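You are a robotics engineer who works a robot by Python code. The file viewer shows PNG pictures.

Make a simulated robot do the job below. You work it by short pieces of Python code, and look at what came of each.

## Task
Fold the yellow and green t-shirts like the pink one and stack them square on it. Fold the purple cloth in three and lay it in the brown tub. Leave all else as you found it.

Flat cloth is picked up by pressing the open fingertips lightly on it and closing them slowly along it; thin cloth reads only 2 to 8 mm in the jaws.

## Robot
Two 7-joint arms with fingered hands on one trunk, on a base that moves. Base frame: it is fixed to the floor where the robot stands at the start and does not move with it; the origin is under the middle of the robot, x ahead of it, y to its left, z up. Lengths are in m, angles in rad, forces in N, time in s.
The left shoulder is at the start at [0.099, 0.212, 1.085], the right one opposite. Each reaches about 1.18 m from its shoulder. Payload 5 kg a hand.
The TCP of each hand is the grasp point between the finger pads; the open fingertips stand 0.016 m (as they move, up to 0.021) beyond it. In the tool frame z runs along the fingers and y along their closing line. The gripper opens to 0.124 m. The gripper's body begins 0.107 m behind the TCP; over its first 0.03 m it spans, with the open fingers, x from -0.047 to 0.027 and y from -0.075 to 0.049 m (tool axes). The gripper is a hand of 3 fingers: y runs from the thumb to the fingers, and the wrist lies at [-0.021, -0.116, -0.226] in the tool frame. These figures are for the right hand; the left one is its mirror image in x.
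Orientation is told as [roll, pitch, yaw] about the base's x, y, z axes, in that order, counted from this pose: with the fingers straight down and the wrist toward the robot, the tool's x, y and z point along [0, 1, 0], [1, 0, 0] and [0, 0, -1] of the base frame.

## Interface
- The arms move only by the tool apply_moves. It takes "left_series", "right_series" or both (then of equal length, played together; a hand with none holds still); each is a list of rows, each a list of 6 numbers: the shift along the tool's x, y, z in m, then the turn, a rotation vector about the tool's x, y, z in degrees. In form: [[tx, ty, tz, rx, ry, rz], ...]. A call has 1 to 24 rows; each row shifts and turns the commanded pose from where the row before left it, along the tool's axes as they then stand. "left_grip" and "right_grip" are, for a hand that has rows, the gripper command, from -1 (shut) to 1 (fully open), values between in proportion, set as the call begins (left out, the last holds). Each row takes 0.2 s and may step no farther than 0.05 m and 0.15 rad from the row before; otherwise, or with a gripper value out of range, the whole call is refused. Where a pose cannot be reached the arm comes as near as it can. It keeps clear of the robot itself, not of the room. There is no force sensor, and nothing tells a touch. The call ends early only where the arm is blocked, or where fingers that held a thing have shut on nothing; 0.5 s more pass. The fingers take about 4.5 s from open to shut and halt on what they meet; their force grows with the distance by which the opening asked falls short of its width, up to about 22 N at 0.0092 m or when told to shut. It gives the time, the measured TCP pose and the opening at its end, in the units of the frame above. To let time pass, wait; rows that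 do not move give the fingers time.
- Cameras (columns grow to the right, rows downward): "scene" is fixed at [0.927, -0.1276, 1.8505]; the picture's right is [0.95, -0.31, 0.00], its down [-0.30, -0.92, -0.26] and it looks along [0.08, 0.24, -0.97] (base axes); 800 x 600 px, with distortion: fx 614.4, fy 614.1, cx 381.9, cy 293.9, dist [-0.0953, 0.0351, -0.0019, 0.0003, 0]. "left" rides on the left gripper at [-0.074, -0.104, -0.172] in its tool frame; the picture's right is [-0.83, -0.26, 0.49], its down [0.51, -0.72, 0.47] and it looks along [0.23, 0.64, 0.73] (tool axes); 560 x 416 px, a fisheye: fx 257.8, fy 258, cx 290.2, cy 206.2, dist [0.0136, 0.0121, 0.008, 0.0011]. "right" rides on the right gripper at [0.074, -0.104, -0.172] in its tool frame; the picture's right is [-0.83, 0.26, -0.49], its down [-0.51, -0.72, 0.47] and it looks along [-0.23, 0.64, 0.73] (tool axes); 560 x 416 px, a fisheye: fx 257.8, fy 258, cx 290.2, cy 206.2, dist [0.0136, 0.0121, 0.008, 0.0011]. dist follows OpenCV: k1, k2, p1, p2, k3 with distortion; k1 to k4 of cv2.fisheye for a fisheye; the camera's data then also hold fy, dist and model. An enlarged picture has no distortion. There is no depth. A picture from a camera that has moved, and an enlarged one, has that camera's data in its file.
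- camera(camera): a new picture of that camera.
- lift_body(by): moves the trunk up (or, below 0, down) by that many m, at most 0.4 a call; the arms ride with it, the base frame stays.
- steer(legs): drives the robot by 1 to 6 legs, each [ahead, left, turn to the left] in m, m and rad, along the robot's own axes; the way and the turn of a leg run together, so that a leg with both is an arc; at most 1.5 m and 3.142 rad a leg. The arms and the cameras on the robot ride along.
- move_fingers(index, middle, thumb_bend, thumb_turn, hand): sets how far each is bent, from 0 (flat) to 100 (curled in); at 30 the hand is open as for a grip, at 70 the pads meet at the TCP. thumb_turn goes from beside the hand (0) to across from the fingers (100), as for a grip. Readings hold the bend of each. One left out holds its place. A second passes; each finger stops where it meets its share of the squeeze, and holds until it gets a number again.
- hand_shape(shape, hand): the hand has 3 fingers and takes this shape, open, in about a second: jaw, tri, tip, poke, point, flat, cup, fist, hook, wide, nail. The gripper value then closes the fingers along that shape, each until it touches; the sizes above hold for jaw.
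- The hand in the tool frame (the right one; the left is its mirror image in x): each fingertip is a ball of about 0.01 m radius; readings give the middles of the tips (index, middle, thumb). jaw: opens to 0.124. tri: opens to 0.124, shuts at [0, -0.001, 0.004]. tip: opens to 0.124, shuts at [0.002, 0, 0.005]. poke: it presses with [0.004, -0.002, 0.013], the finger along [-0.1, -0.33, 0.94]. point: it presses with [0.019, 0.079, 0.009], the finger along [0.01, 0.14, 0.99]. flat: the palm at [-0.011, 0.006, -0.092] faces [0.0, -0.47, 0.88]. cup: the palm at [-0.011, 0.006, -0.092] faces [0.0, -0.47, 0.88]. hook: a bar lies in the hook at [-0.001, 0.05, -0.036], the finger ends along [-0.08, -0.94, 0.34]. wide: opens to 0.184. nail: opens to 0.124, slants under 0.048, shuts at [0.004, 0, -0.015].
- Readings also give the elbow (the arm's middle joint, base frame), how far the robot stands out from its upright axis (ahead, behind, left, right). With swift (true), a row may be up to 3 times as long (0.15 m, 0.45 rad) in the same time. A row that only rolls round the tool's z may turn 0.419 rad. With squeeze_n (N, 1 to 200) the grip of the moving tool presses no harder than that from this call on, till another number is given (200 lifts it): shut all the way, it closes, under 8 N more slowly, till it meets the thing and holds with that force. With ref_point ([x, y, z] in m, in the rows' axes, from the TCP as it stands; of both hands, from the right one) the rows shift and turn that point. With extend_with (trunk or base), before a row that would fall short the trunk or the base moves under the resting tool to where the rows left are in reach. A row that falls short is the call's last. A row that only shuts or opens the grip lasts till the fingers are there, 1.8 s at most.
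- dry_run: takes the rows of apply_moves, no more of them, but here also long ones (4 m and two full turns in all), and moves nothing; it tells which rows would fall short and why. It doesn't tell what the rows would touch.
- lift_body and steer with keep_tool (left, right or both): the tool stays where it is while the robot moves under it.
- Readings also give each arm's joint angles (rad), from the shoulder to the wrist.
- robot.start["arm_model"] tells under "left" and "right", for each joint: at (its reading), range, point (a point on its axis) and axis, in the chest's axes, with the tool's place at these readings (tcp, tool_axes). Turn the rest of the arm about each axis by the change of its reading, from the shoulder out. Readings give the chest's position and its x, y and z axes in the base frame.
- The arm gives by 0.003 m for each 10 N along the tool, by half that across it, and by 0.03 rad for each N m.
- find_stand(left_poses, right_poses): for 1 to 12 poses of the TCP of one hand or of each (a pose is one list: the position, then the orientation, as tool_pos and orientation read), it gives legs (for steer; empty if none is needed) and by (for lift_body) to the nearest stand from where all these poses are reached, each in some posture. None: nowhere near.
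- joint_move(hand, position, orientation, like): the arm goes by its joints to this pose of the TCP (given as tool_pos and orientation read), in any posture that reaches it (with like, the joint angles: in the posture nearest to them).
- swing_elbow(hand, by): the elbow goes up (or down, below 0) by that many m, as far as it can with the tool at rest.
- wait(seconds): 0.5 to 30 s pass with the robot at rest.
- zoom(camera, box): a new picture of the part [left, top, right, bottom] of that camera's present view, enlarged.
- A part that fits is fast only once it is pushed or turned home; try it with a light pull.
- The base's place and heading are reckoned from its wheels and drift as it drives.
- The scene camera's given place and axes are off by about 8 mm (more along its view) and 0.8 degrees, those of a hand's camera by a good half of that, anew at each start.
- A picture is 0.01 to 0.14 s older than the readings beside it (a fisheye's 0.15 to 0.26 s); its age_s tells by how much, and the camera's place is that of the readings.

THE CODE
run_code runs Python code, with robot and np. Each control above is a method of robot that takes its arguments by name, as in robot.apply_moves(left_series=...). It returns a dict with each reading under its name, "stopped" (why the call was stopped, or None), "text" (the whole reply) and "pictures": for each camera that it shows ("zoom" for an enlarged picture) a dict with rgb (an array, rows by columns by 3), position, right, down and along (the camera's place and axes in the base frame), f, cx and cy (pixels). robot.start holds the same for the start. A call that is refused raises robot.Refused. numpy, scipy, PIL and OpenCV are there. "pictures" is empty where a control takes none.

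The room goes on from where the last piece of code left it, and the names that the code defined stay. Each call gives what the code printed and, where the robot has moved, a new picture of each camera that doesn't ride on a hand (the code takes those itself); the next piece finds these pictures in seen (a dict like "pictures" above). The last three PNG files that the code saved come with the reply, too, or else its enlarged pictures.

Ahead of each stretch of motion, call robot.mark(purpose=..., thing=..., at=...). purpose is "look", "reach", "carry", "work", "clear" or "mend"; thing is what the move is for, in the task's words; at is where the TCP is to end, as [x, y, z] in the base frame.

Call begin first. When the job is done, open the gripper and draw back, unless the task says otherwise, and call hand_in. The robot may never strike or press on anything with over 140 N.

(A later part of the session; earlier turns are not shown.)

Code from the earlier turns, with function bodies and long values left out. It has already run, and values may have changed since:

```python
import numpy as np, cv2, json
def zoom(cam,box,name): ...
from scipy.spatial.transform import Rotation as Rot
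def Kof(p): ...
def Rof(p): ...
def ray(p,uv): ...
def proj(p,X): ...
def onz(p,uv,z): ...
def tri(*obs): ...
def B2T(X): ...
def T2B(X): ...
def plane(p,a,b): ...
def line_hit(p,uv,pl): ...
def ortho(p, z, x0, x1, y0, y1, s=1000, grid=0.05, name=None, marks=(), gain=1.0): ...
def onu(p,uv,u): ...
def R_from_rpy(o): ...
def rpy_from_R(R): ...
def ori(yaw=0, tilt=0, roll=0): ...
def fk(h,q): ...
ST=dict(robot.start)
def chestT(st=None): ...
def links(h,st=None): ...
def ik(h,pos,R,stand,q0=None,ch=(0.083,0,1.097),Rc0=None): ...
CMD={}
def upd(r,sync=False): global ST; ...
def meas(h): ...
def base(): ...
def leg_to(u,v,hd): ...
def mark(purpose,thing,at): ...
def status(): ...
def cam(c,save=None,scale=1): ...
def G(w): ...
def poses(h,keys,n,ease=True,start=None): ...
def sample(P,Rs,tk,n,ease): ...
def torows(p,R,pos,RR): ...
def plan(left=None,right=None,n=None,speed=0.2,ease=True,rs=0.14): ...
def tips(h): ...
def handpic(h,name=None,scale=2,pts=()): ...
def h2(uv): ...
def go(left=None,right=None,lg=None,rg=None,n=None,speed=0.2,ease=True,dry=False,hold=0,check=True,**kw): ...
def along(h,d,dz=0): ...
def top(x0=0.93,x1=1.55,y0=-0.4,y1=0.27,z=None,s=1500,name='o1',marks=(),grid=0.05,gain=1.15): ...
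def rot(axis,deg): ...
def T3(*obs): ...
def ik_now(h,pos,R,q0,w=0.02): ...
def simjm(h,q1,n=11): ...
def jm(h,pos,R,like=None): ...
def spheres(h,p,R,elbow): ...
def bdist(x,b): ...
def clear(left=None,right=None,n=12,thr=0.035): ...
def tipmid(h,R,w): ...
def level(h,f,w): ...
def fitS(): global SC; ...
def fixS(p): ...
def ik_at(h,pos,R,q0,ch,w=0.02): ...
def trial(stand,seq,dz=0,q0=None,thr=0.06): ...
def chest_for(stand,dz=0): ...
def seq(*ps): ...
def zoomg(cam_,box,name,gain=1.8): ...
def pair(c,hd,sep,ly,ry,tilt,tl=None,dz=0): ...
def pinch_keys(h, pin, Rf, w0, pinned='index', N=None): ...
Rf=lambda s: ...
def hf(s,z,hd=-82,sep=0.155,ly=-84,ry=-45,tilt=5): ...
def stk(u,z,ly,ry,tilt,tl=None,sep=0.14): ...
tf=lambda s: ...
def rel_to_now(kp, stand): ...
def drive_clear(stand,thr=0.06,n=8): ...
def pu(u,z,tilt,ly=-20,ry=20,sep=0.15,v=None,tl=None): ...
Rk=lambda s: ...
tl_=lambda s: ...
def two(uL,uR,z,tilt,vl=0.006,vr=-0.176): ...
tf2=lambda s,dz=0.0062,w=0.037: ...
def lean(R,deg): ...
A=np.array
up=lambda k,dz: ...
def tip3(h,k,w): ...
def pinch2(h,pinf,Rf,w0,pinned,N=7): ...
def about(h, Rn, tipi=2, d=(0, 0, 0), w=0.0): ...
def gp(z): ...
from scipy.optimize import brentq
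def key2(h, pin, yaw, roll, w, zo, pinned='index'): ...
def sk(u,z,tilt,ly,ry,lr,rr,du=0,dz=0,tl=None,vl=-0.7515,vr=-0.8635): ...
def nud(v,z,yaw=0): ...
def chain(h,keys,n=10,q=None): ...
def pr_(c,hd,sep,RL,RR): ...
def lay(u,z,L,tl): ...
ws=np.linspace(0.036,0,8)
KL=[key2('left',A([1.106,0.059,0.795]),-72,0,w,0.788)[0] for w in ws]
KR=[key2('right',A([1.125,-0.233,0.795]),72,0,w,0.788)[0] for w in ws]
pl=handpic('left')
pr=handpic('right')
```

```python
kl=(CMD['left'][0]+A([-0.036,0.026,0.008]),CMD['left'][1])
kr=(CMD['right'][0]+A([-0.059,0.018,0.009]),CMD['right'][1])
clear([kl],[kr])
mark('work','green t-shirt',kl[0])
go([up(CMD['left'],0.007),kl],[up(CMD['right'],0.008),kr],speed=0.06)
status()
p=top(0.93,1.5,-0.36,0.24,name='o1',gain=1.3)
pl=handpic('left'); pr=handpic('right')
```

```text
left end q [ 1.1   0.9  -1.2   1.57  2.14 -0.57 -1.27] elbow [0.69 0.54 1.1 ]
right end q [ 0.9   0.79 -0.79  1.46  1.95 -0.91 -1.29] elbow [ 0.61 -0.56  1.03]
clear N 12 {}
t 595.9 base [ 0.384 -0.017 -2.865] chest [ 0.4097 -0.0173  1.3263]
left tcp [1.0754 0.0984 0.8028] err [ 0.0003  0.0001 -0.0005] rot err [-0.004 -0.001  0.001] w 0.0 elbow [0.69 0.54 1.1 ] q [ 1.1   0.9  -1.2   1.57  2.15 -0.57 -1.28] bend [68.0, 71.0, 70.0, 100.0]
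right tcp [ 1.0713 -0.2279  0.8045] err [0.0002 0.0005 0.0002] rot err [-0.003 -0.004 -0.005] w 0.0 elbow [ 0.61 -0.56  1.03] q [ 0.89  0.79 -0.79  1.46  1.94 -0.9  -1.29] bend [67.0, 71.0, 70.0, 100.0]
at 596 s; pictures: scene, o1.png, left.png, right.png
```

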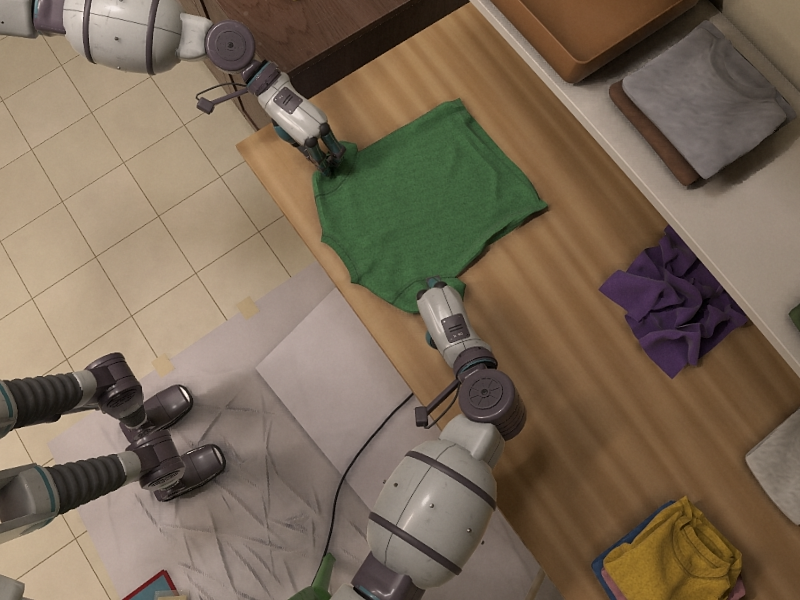

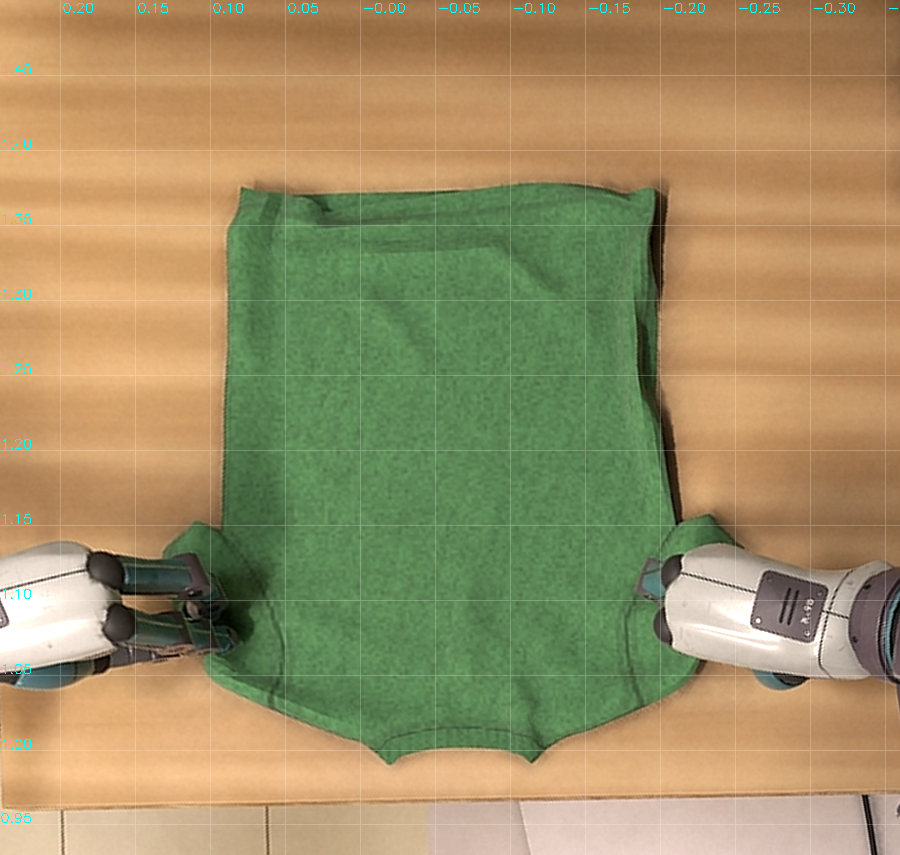

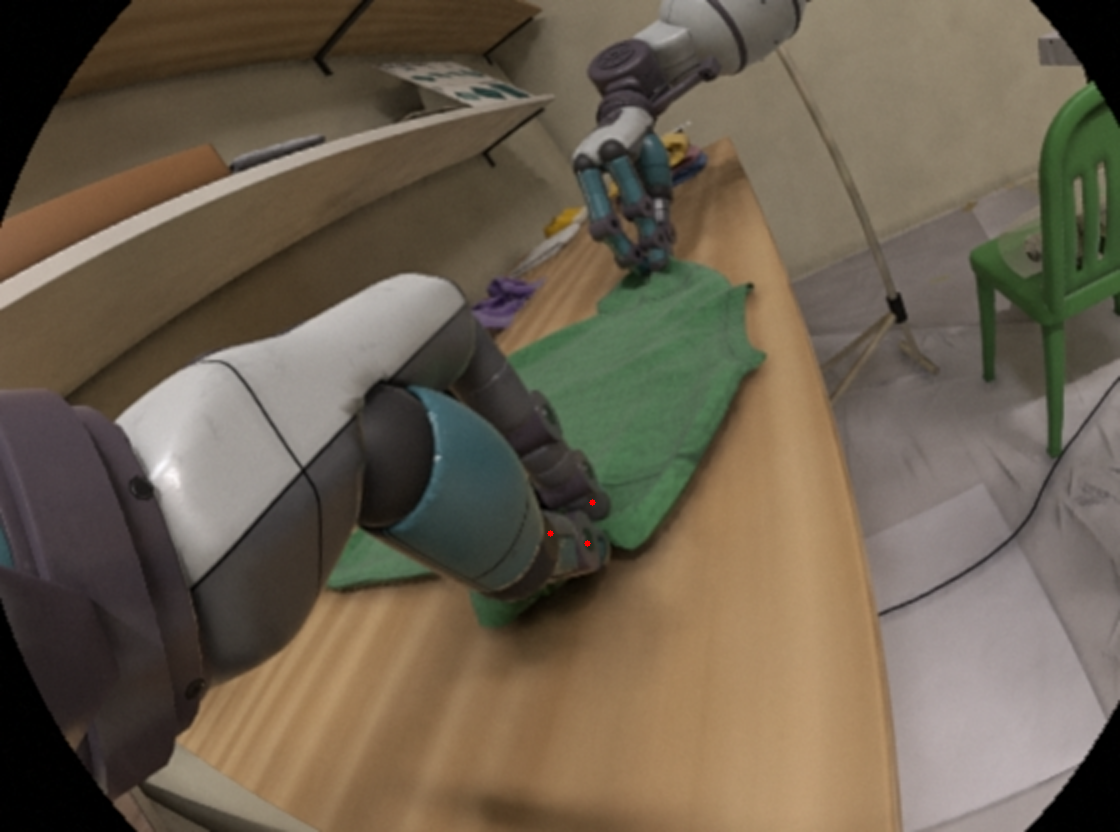

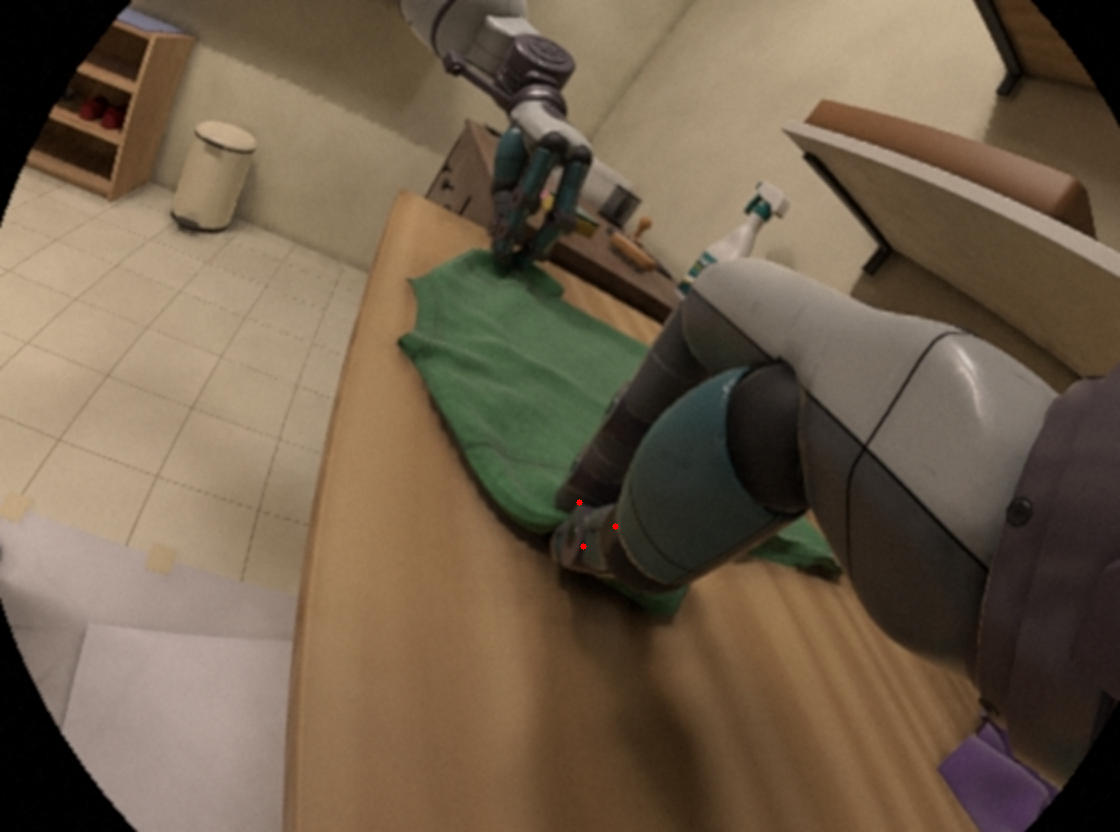

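```python
def arcL(v0,v1,u0,u1,z0,z1,za,t0,t1,yaw,N=8):
    ks=[]
    for s in np.linspace(0,1,N+1)[1:]:
        a=np.pi*s; f=(1-np.cos(a))/2
        ks.append((A([u0+(u1-u0)*f,v0+(v1-v0)*f,z0+(z1-z0)*f+(za-(z0+z1)/2)*np.sin(a)]),ori(yaw,t0+(t1-t0)*s)))
    return ks
kl=arcL(CMD['left'][0][1],-0.048,1.075,1.075,CMD['left'][0][2],0.818,0.868,19.4,-18,-72)
clear(kl,None)
mark('work','green t-shirt left sleeve',kl[-1][0])
go(kl,None,speed=0.10)
status()
p=top(0.93,1.5,-0.36,0.24,name='o1',gain=1.3)
pl=handpic('left'); pr=handpic('right')
```

```text
left end q [ 1.58  0.49 -1.65  1.51  1.36 -1.   -0.16] elbow [0.87 0.37 1.18]
right end q [ 0.89  0.79 -0.79  1.47  1.94 -0.9  -1.29] elbow [ 0.61 -0.56  1.03]
clear N 12 {}
t 598.9 base [ 0.384 -0.017 -2.865] chest [ 0.4095 -0.0171  1.3268]
left tcp [ 1.0747 -0.0477  0.8166] err [-0.0003  0.0003 -0.0014] rot err [-0.004  0.002 -0.003] w 0.0 elbow [0.87 0.36 1.2 ] q [ 1.62  0.48 -1.72  1.51  1.4  -0.96 -0.16] bend [69.0, 72.0, 70.0, 100.0]
right tcp [ 1.0708 -0.2282  0.8041] err [-0.0004  0.0001 -0.0002] rot err [-0.003 -0.003 -0.004] w 0.0 elbow [ 0.61 -0.56  1.03] q [ 0.89  0.79 -0.79  1.46  1.95 -0.9  -1.3 ] bend [67.0, 71.0, 70.0, 100.0]
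at 600 s; pictures: scene, o1.png, left.png, right.png
```

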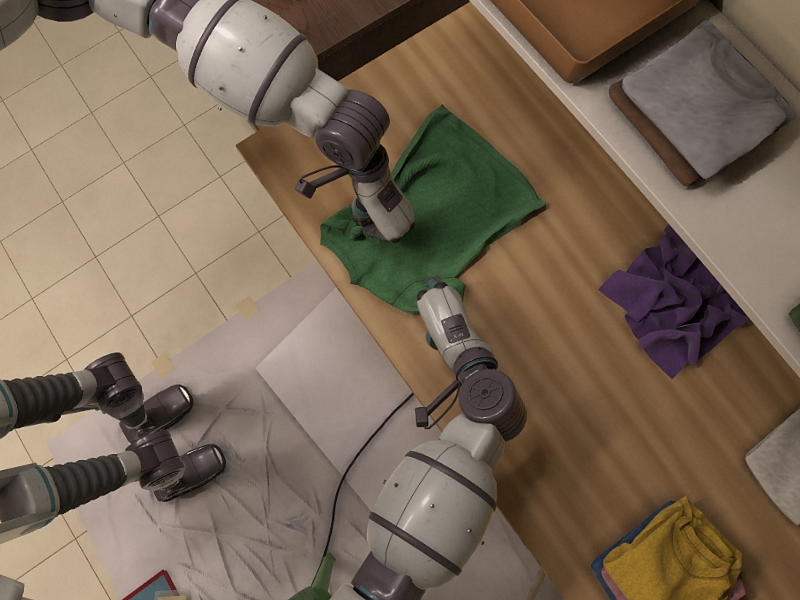

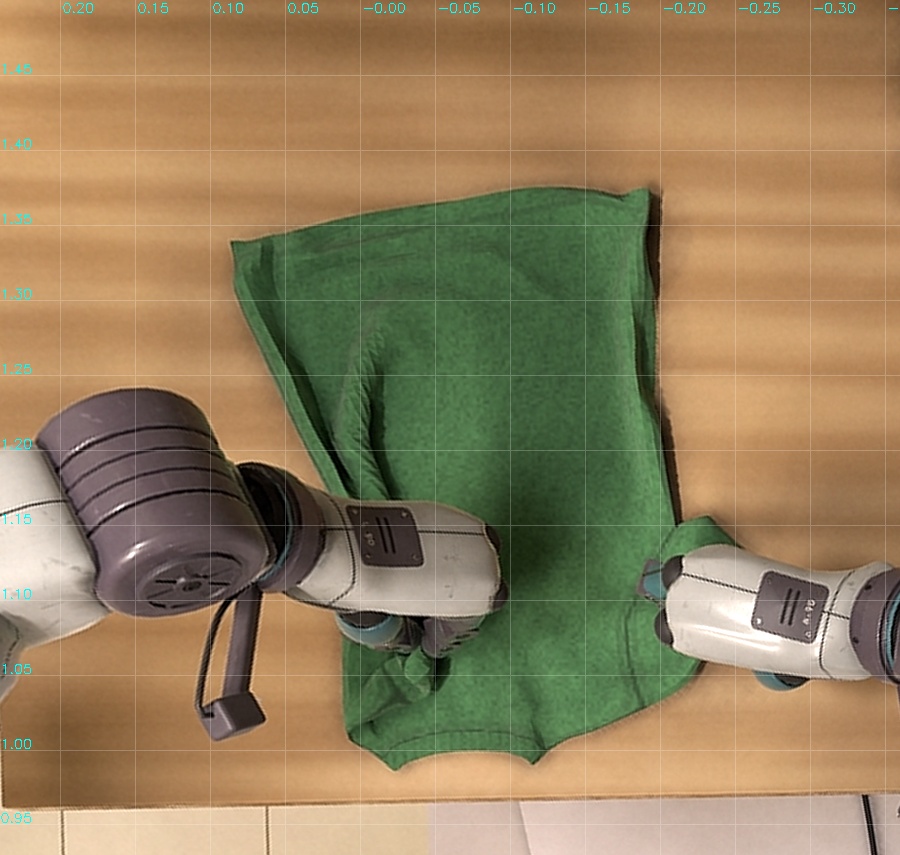

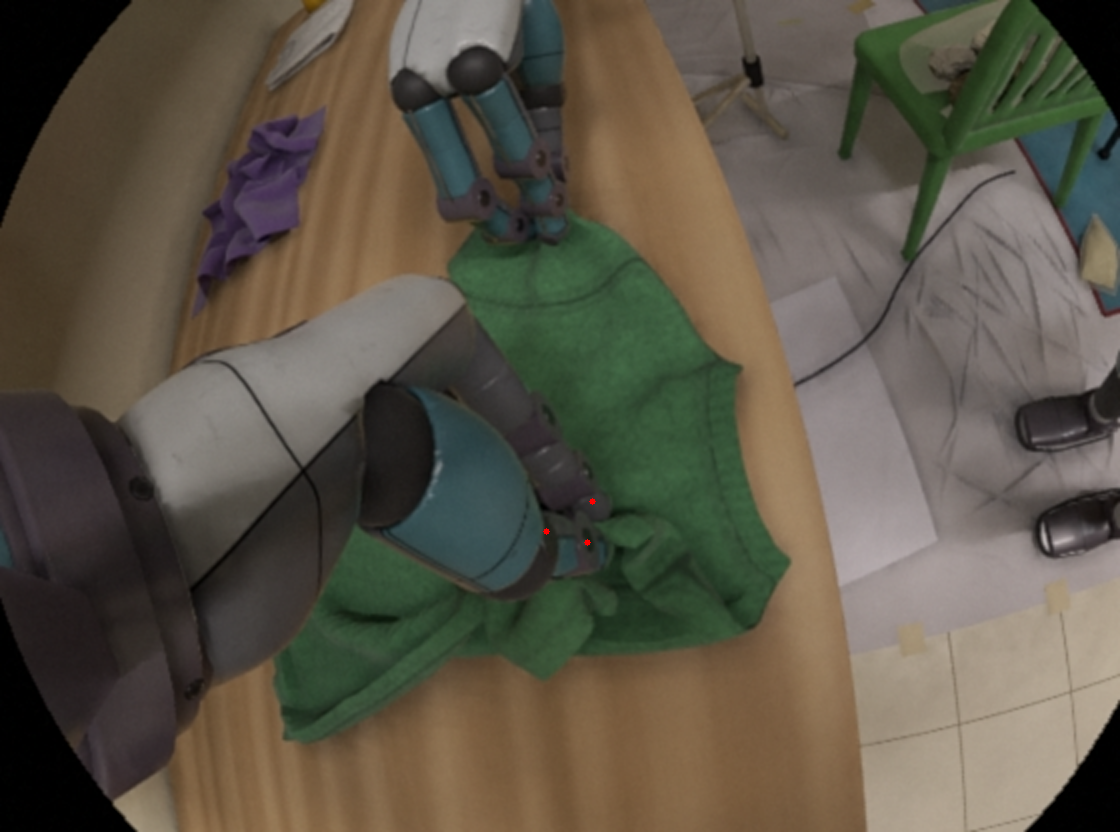

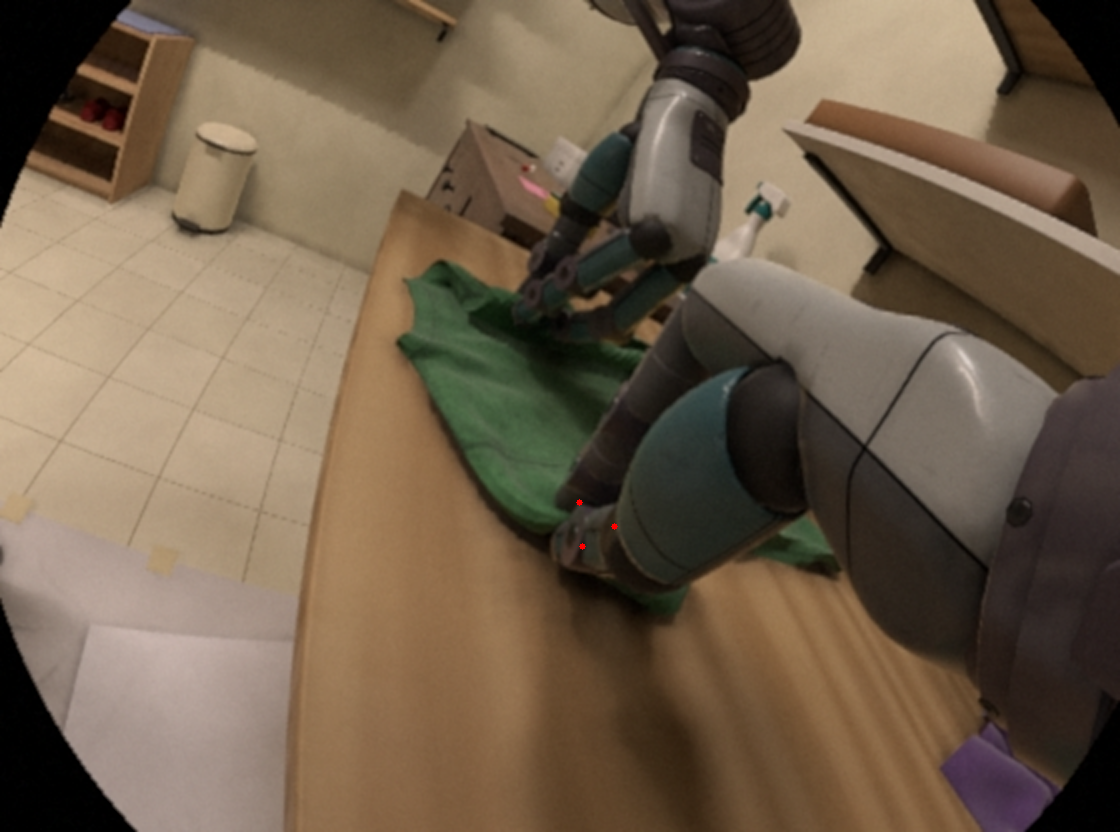

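```python
im=ortho(pl,0.795,0.96,1.4,-0.2,0.15,s=2000,grid=0.05,name='ol',gain=1.5)
zoomg('left',[200,220,420,380],'zl',1.6);
```

```text
at 603 s; pictures: ol.png, zl.png
```

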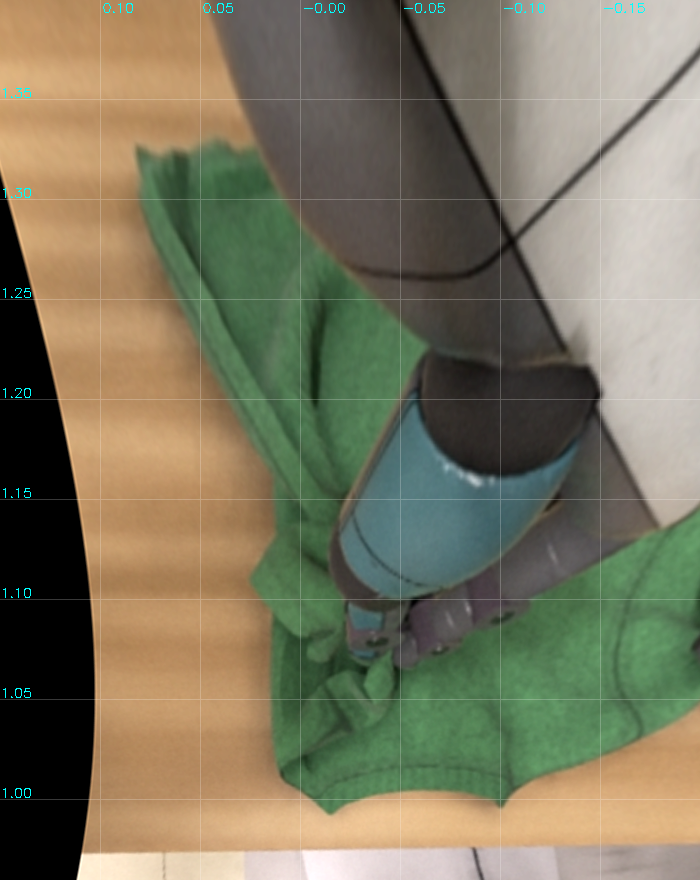

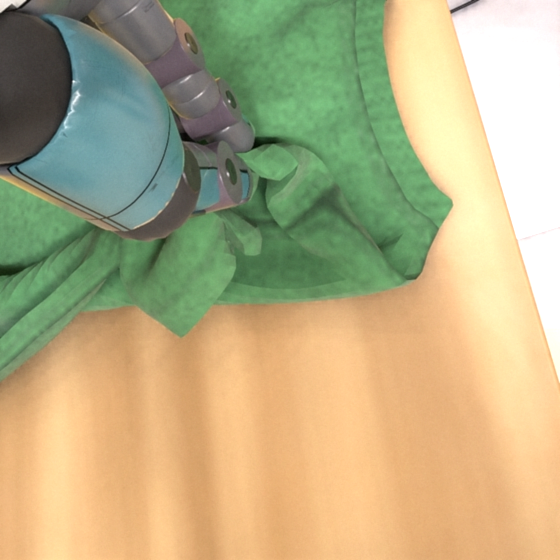

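```python
R=CMD['left'][1]
p1=along('left',0.012,0.001)
hov=(A([1.27,0.10,0.865]),lean(ori(-62,4),10))
mark('clear','green t-shirt left sleeve',p1+A([0,0,0.06]))
go([(p1,R)],None,lg=G(0.03),n=5,ease=False,hold=1)
go([(p1+A([0,0,0.03]),R),(p1+A([0.02,0.02,0.065]),ori(-70,-12))],None,speed=0.12)
p=top(0.93,1.5,-0.36,0.24,name='o1',gain=1.3)
pl=handpic('left'); pr=handpic('right')
```

```text
at 606 s; pictures: scene, o1.png, left.png, right.png
```

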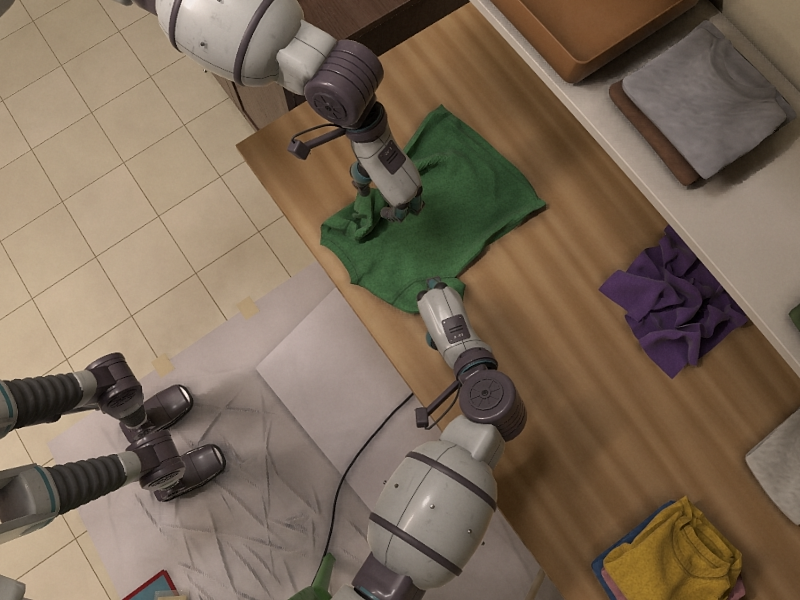

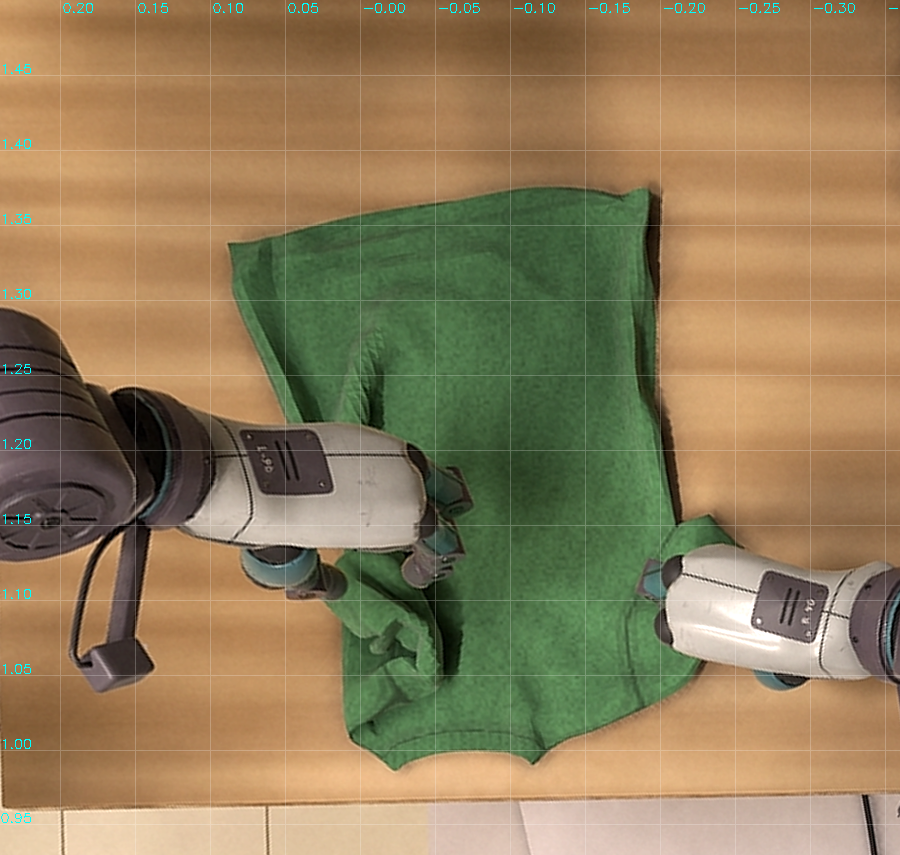

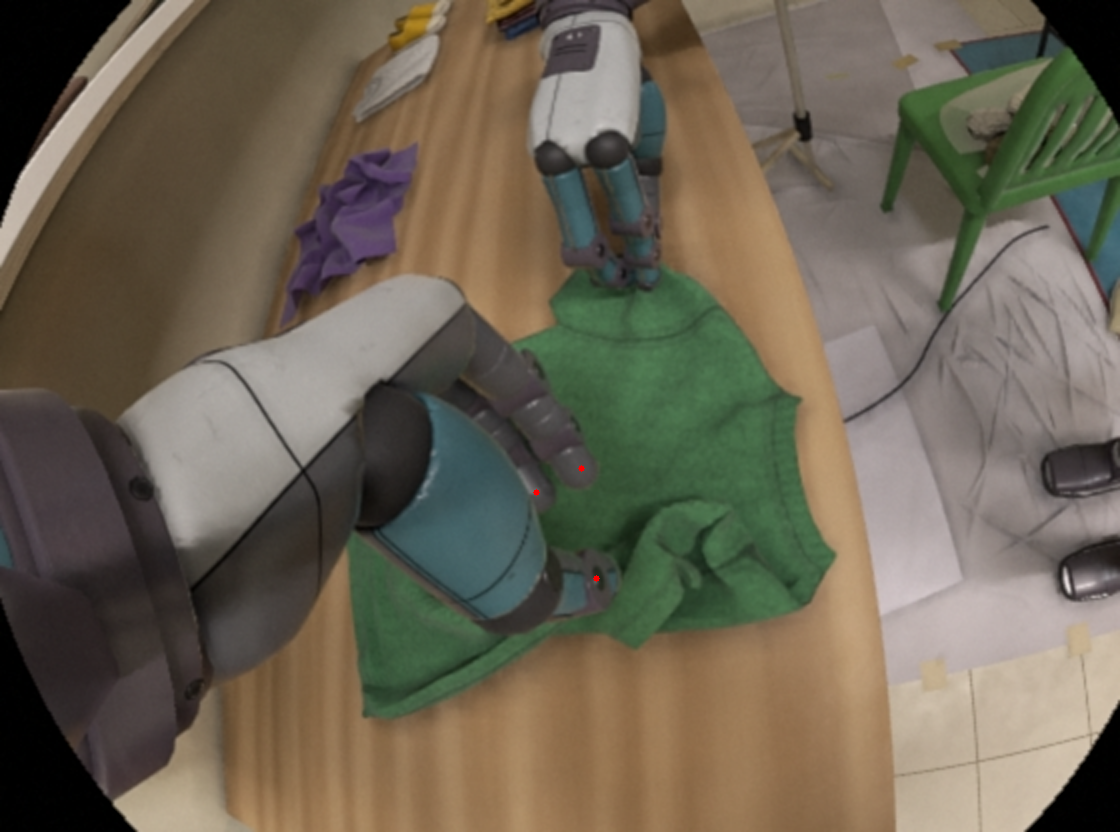

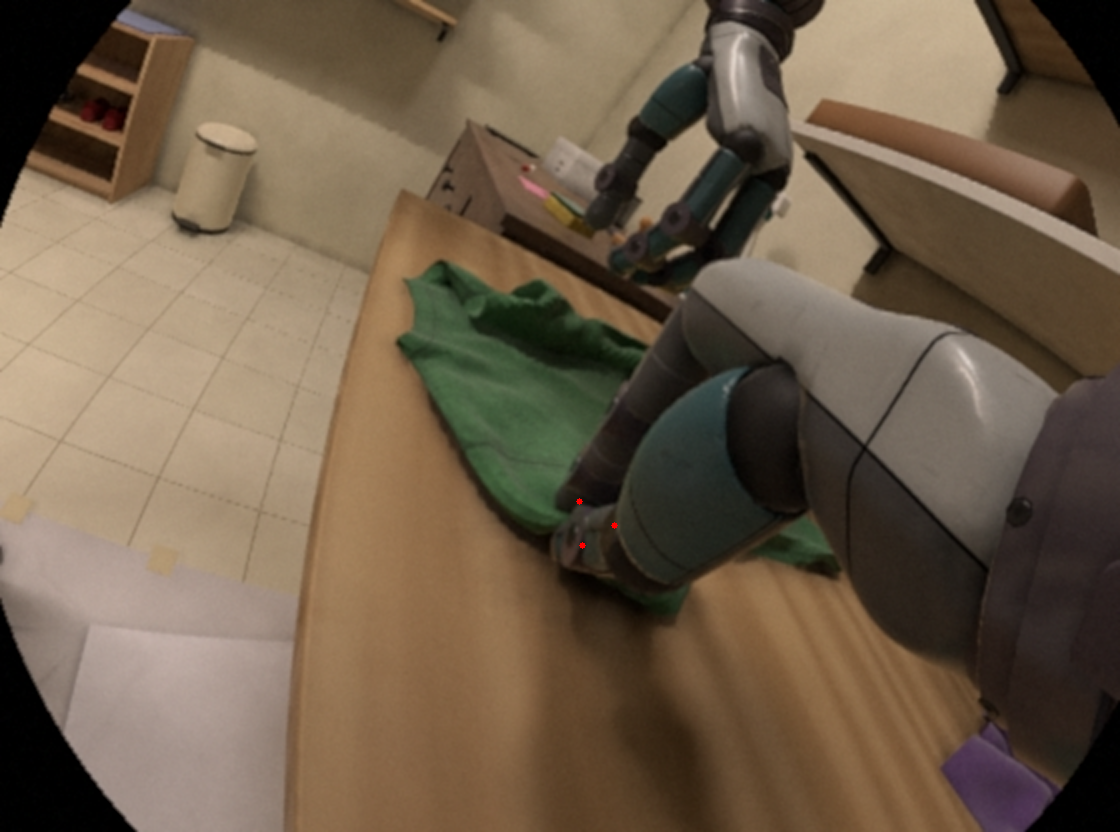

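```python
def key3(h,pin,yaw,ln,w,zo,pinned='index',roll=0):
    def f(t):
        ti,tt=tipmid(h,lean(ori(yaw,t,roll),ln),w); d=(tt-ti)[2] if pinned=='index' else (ti-tt)[2]
        return pin[2]+d-zo
    t=brentq(f,-60,60); R=lean(ori(yaw,t,roll),ln); ti,tt=tipmid(h,R,w)
    return (np.array(pin)-(ti if pinned=='index' else tt),R),t
ws=np.linspace(0.032,0,8)
KL=[key3('left',A([1.316,0.058,0.7925]),-64,0,w,0.7875)[0] for w in ws]
print(tip3('left',KL[0],0.032),tip3('left',KL[-1],0))
hov=(KL[0][0]+A([-0.015,0.0,0.05]),KL[0][1])
clear([hov,KL[0],KL[-1]],None,thr=0.05)
mark('reach','green t-shirt left hem corner',KL[0][0])
go([hov],None,lg=G(0.032),speed=0.2)
status()
pl=handpic('left')
im=ortho(pl,0.785,1.15,1.45,-0.1,0.2,s=2500,grid=0.05,name='ol',gain=1.5,marks=[t[:2] for t in tip3('left',KL[0],0.032)])
```

```text
[[1.316  0.058  0.7925]
 [1.3385 0.0689 0.7923]
 [1.3014 0.1085 0.7875]] [[1.316  0.058  0.7925]
 [1.3385 0.0689 0.7923]
 [1.3156 0.0794 0.7875]]
left end q [ 1.36  0.4  -1.14  0.68  2.07 -0.83 -1.34] elbow [0.84 0.33 1.1 ]
right end q [ 0.89  0.79 -0.79  1.47  1.94 -0.9  -1.29] elbow [ 0.61 -0.56  1.03]
clear N 12 {('left', 'wrist', 'shelf'): (0.033, 7), ('left', 'wrist', 'tub'): (0.048, 7), ('left', 'thumbbase', 'table'): (0.048, 11)}
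t 607.5 base [ 0.384 -0.017 -2.865] chest [ 0.4092 -0.0171  1.3269]
left tcp [1.2974 0.0859 0.8426] err [-0.0001  0.0003 -0.0016] rot err [-0.005  0.002 -0.003] w 0.0321 elbow [0.85 0.37 1.15] q [ 1.48  0.5  -1.34  0.9   1.91 -0.83 -0.99] bend [60.0, 60.0, 60.0, 100.0]
right tcp [ 1.0711 -0.2282  0.8045] err [-0.      0.0001  0.0002] rot err [-0.001 -0.004 -0.004] w 0.0 elbow [ 0.61 -0.56  1.03] q [ 0.89  0.79 -0.79  1.46  1.95 -0.9  -1.3 ] bend [67.0, 71.0, 70.0, 100.0]
at 608 s; pictures: scene, left.png, ol.png
```

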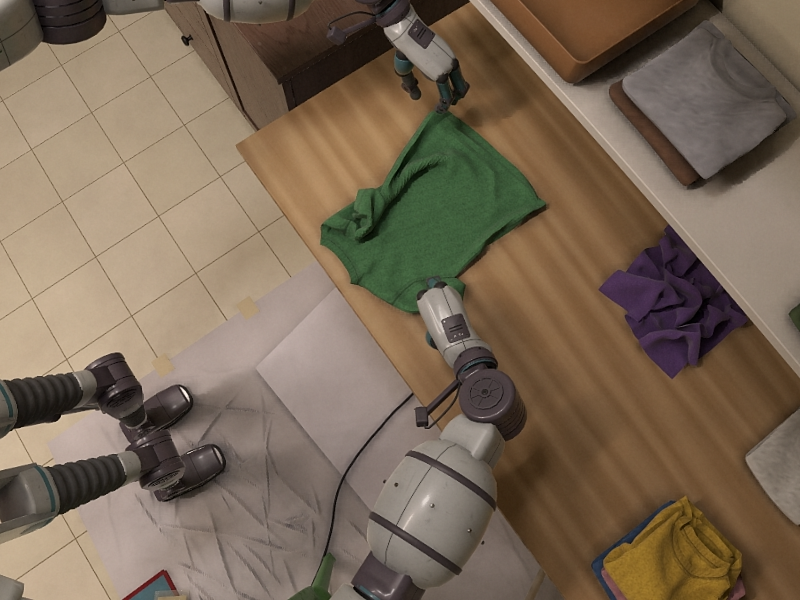

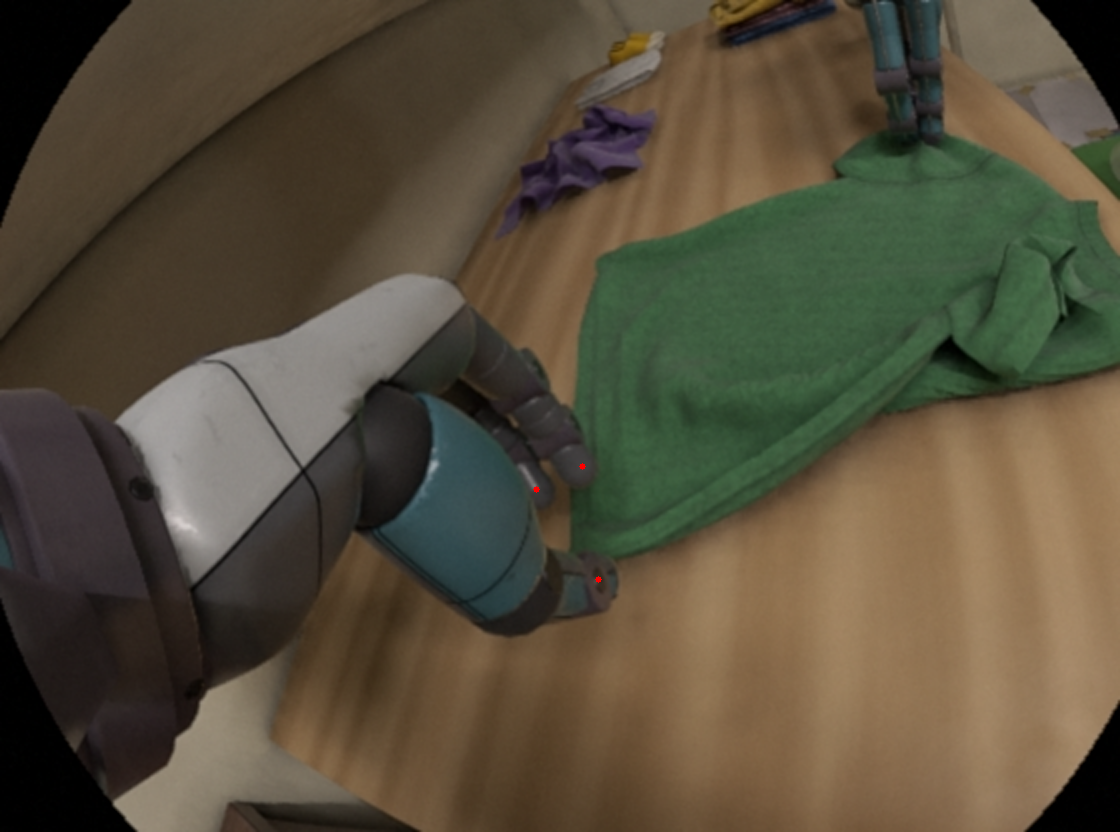

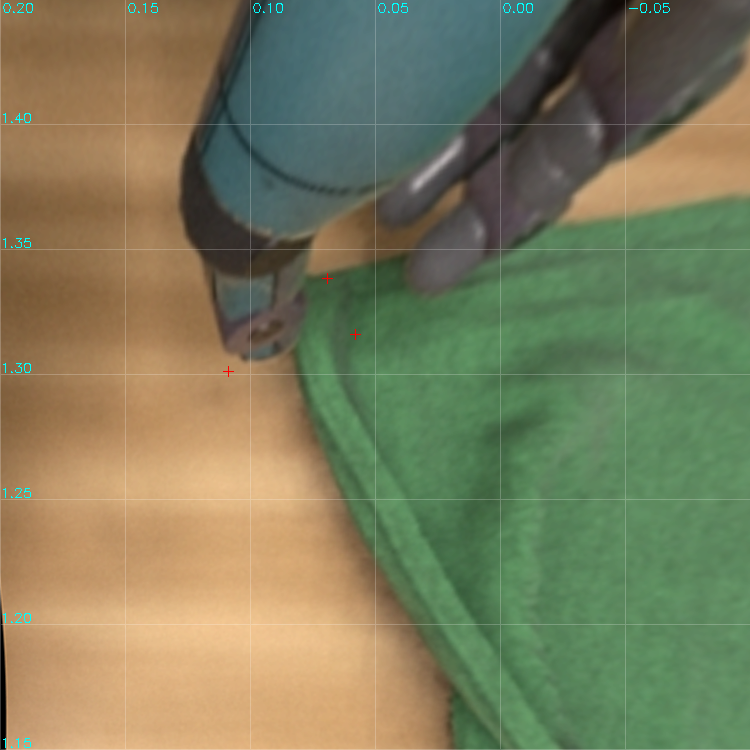

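```python
KL=[key3('left',A([1.314,0.053,0.7925]),-64,0,w,0.7875)[0] for w in ws]
t_end=key3('left',A([1.314,0.053,0.7925]),-64,0,0,0.7875)[1]
go([KL[0]],None,speed=0.12)
go(KL[1:],None,lg=-1,n=7,ease=False,hold=3)
print(tips('left').round(4),ST['left_finger bend'] if 'left_finger bend' in ST else '',t_end)
status()
def arc2(p0,p1,za,R0,R1,N=8,rp=1.0):
    ks=[]; sl=Rot.from_matrix(R1@R0.T).as_rotvec()
    for s in np.linspace(0,1,N+1)[1:]:
        a=np.pi*s; f=(1-np.cos(a))/2
        p=A(p0)+(A(p1)-A(p0))*f; p[2]+=(za-(p0[2]+p1[2])/2)*np.sin(a)
        ks.append((p,Rot.from_rotvec(sl*s**rp).as_matrix()@R0))
    return ks
for ln in (12,18,24):
    kl=arc2(CMD['left'][0],[1.354,-0.014,0.813],0.862,CMD['left'][1],lean(ori(-68,-16),ln))
    clear(kl,None,thr=0.05); print(go(kl,None,dry=True))
pl=handpic('left')
```

```text
[[1.305  0.0585 0.7925]
 [1.332  0.0709 0.7922]
 [1.3143 0.0732 0.7903]]  17.884587146785407
t 610.8 base [ 0.384 -0.017 -2.865] chest [ 0.4083 -0.0171  1.3267]
left tcp [1.3172 0.0677 0.797 ] err [-0.0001  0.0009  0.003 ] rot err [ 0.006 -0.    -0.002] w 0.0 elbow [0.84 0.33 1.1 ] q [ 1.35  0.4  -1.13  0.69  2.04 -0.83 -1.32] bend [70.0, 71.0, 70.0, 100.0]
right tcp [ 1.0705 -0.2282  0.8045] err [-0.0007  0.0001  0.0002] rot err [-0.001 -0.004 -0.004] w 0.0 elbow [ 0.61 -0.56  1.03] q [ 0.89  0.79 -0.79  1.46  1.95 -0.9  -1.3 ] bend [67.0, 71.0, 70.0, 100.0]
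left end q [ 1.59  0.05 -1.5   0.35  1.66 -0.88 -0.98] elbow [0.89 0.16 1.18]
right end q [ 0.89  0.79 -0.79  1.46  1.95 -0.9  -1.29] elbow [ 0.61 -0.56  1.03]
clear N 12 {('left', 'wrist', 'shelf'): (-0.017, 8), ('left', 'wrist', 'tub'): (-0.003, 8), ('left', 'w7', 'shelf'): (0.016, 7), ('left', 'w7', 'tub'): (0.037, 7)}
N 6 ['every row is in reach']
True
left end q [ 1.58  0.18 -1.56  0.63  1.54 -0.74 -0.78] elbow [0.89 0.22 1.17]
right end q [ 0.89  0.79 -0.79  1.46  1.95 -0.9  -1.29] elbow [ 0.61 -0.56  1.03]
clear N 12 {('left', 'wrist', 'shelf'): (0.004, 8), ('left', 'wrist', 'tub'): (0.016, 7), ('left', 'w7', 'shelf'): (0.027, 7), ('left', 'w7', 'tub'): (0.047, 7)}
N 6 ['every row is in reach']
True
left end q [ 1.58  0.25 -1.6   0.79  1.39 -0.63 -0.62] elbow [0.89 0.25 1.17]
right end q [ 0.89  0.79 -0.79  1.46  1.95 -0.9  -1.29] elbow [ 0.61 -0.56  1.03]
clear N 12 {('left', 'wrist', 'shelf'): (0.023, 7), ('left', 'wrist', 'tub'): (0.034, 7), ('left', 'w7', 'shelf'): (0.039, 7)}
N 6 ['every row is in reach']
True
at 612 s; pictures: scene, left.png
```

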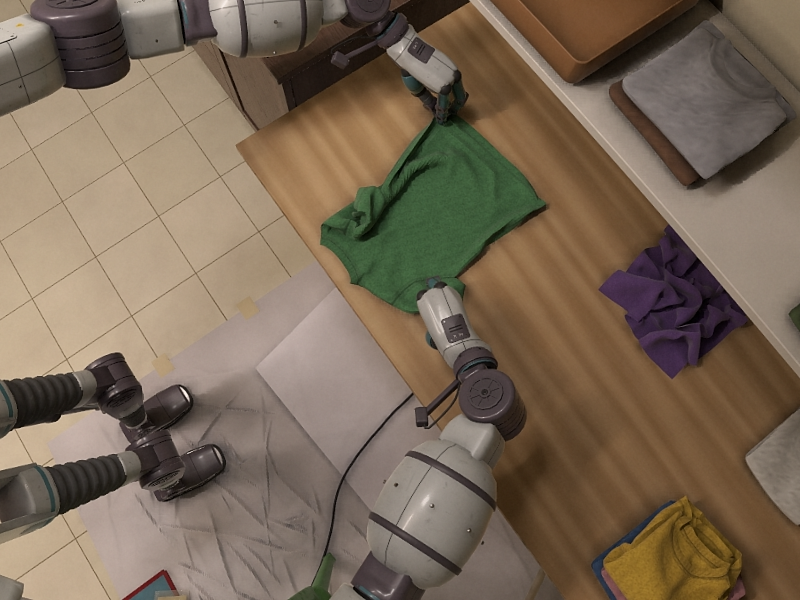

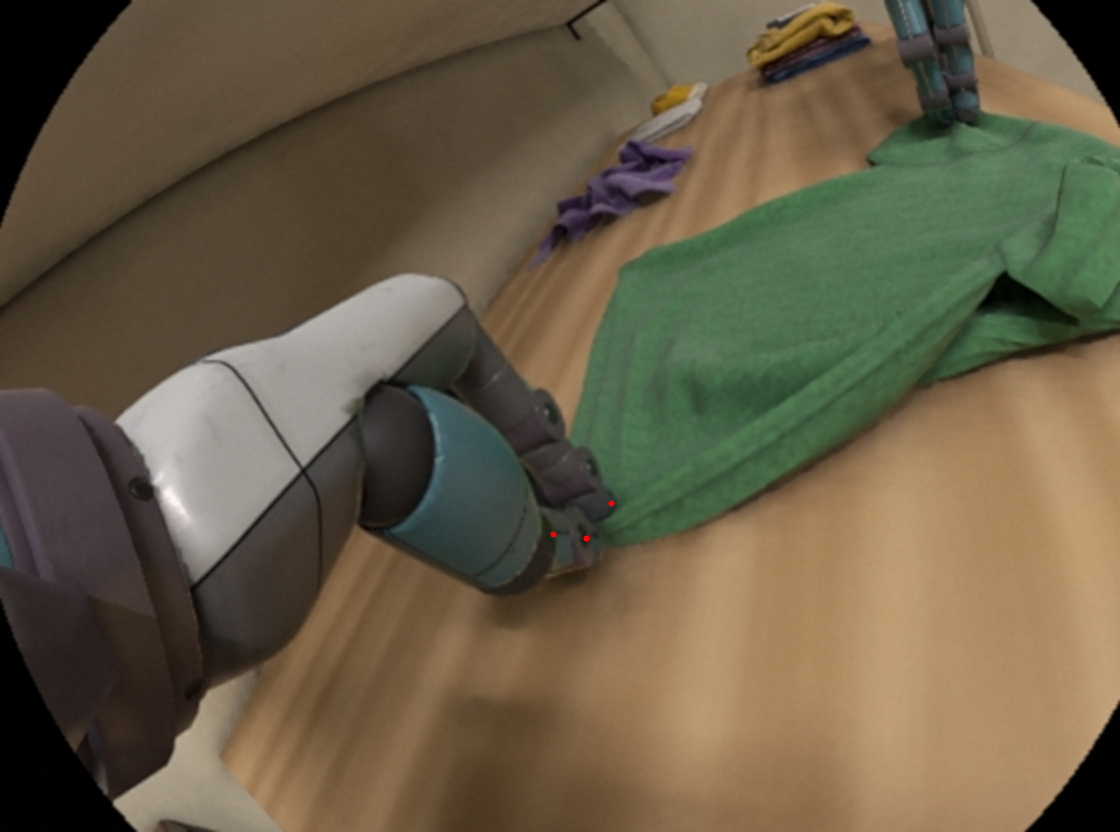

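```python
kl=arc2(CMD['left'][0],[1.354,-0.014,0.812],0.862,CMD['left'][1],lean(ori(-66,-16),27),rp=0.85)
clear(kl,None,thr=0.05)
mark('work','green t-shirt left side',kl[-1][0])
go(kl,None,speed=0.08)
status()
p=top(0.93,1.5,-0.36,0.24,name='o1',gain=1.3)
pl=handpic('left'); pr=handpic('right')
```

```text
left end q [ 1.57  0.28 -1.62  0.86  1.27 -0.58 -0.48] elbow [0.89 0.27 1.17]
right end q [ 0.89  0.79 -0.79  1.46  1.95 -0.9  -1.29] elbow [ 0.61 -0.56  1.03]
clear N 12 {('left', 'wrist', 'shelf'): (0.035, 6), ('left', 'wrist', 'tub'): (0.047, 6), ('left', 'w7', 'shelf'): (0.047, 6)}
t 614.5 base [ 0.384 -0.017 -2.865] chest [ 0.4105 -0.0175  1.3257]
left tcp [ 1.354  -0.0148  0.8105] err [-0.     -0.0008 -0.0015] rot err [-0.003  0.001  0.001] w 0.0 elbow [0.89 0.27 1.18] q [ 1.6   0.28 -1.68  0.87  1.31 -0.55 -0.46] bend [70.0, 71.0, 70.0, 100.0]
right tcp [ 1.0714 -0.2284  0.8043] err [ 0.0003 -0.0001 -0.    ] rot err [-0.001 -0.004 -0.004] w 0.0 elbow [ 0.61 -0.56  1.03] q [ 0.89  0.79 -0.79  1.46  1.94 -0.9  -1.29] bend [67.0, 71.0, 70.0, 100.0]
at 614 s; pictures: scene, o1.png, left.png, right.png
```

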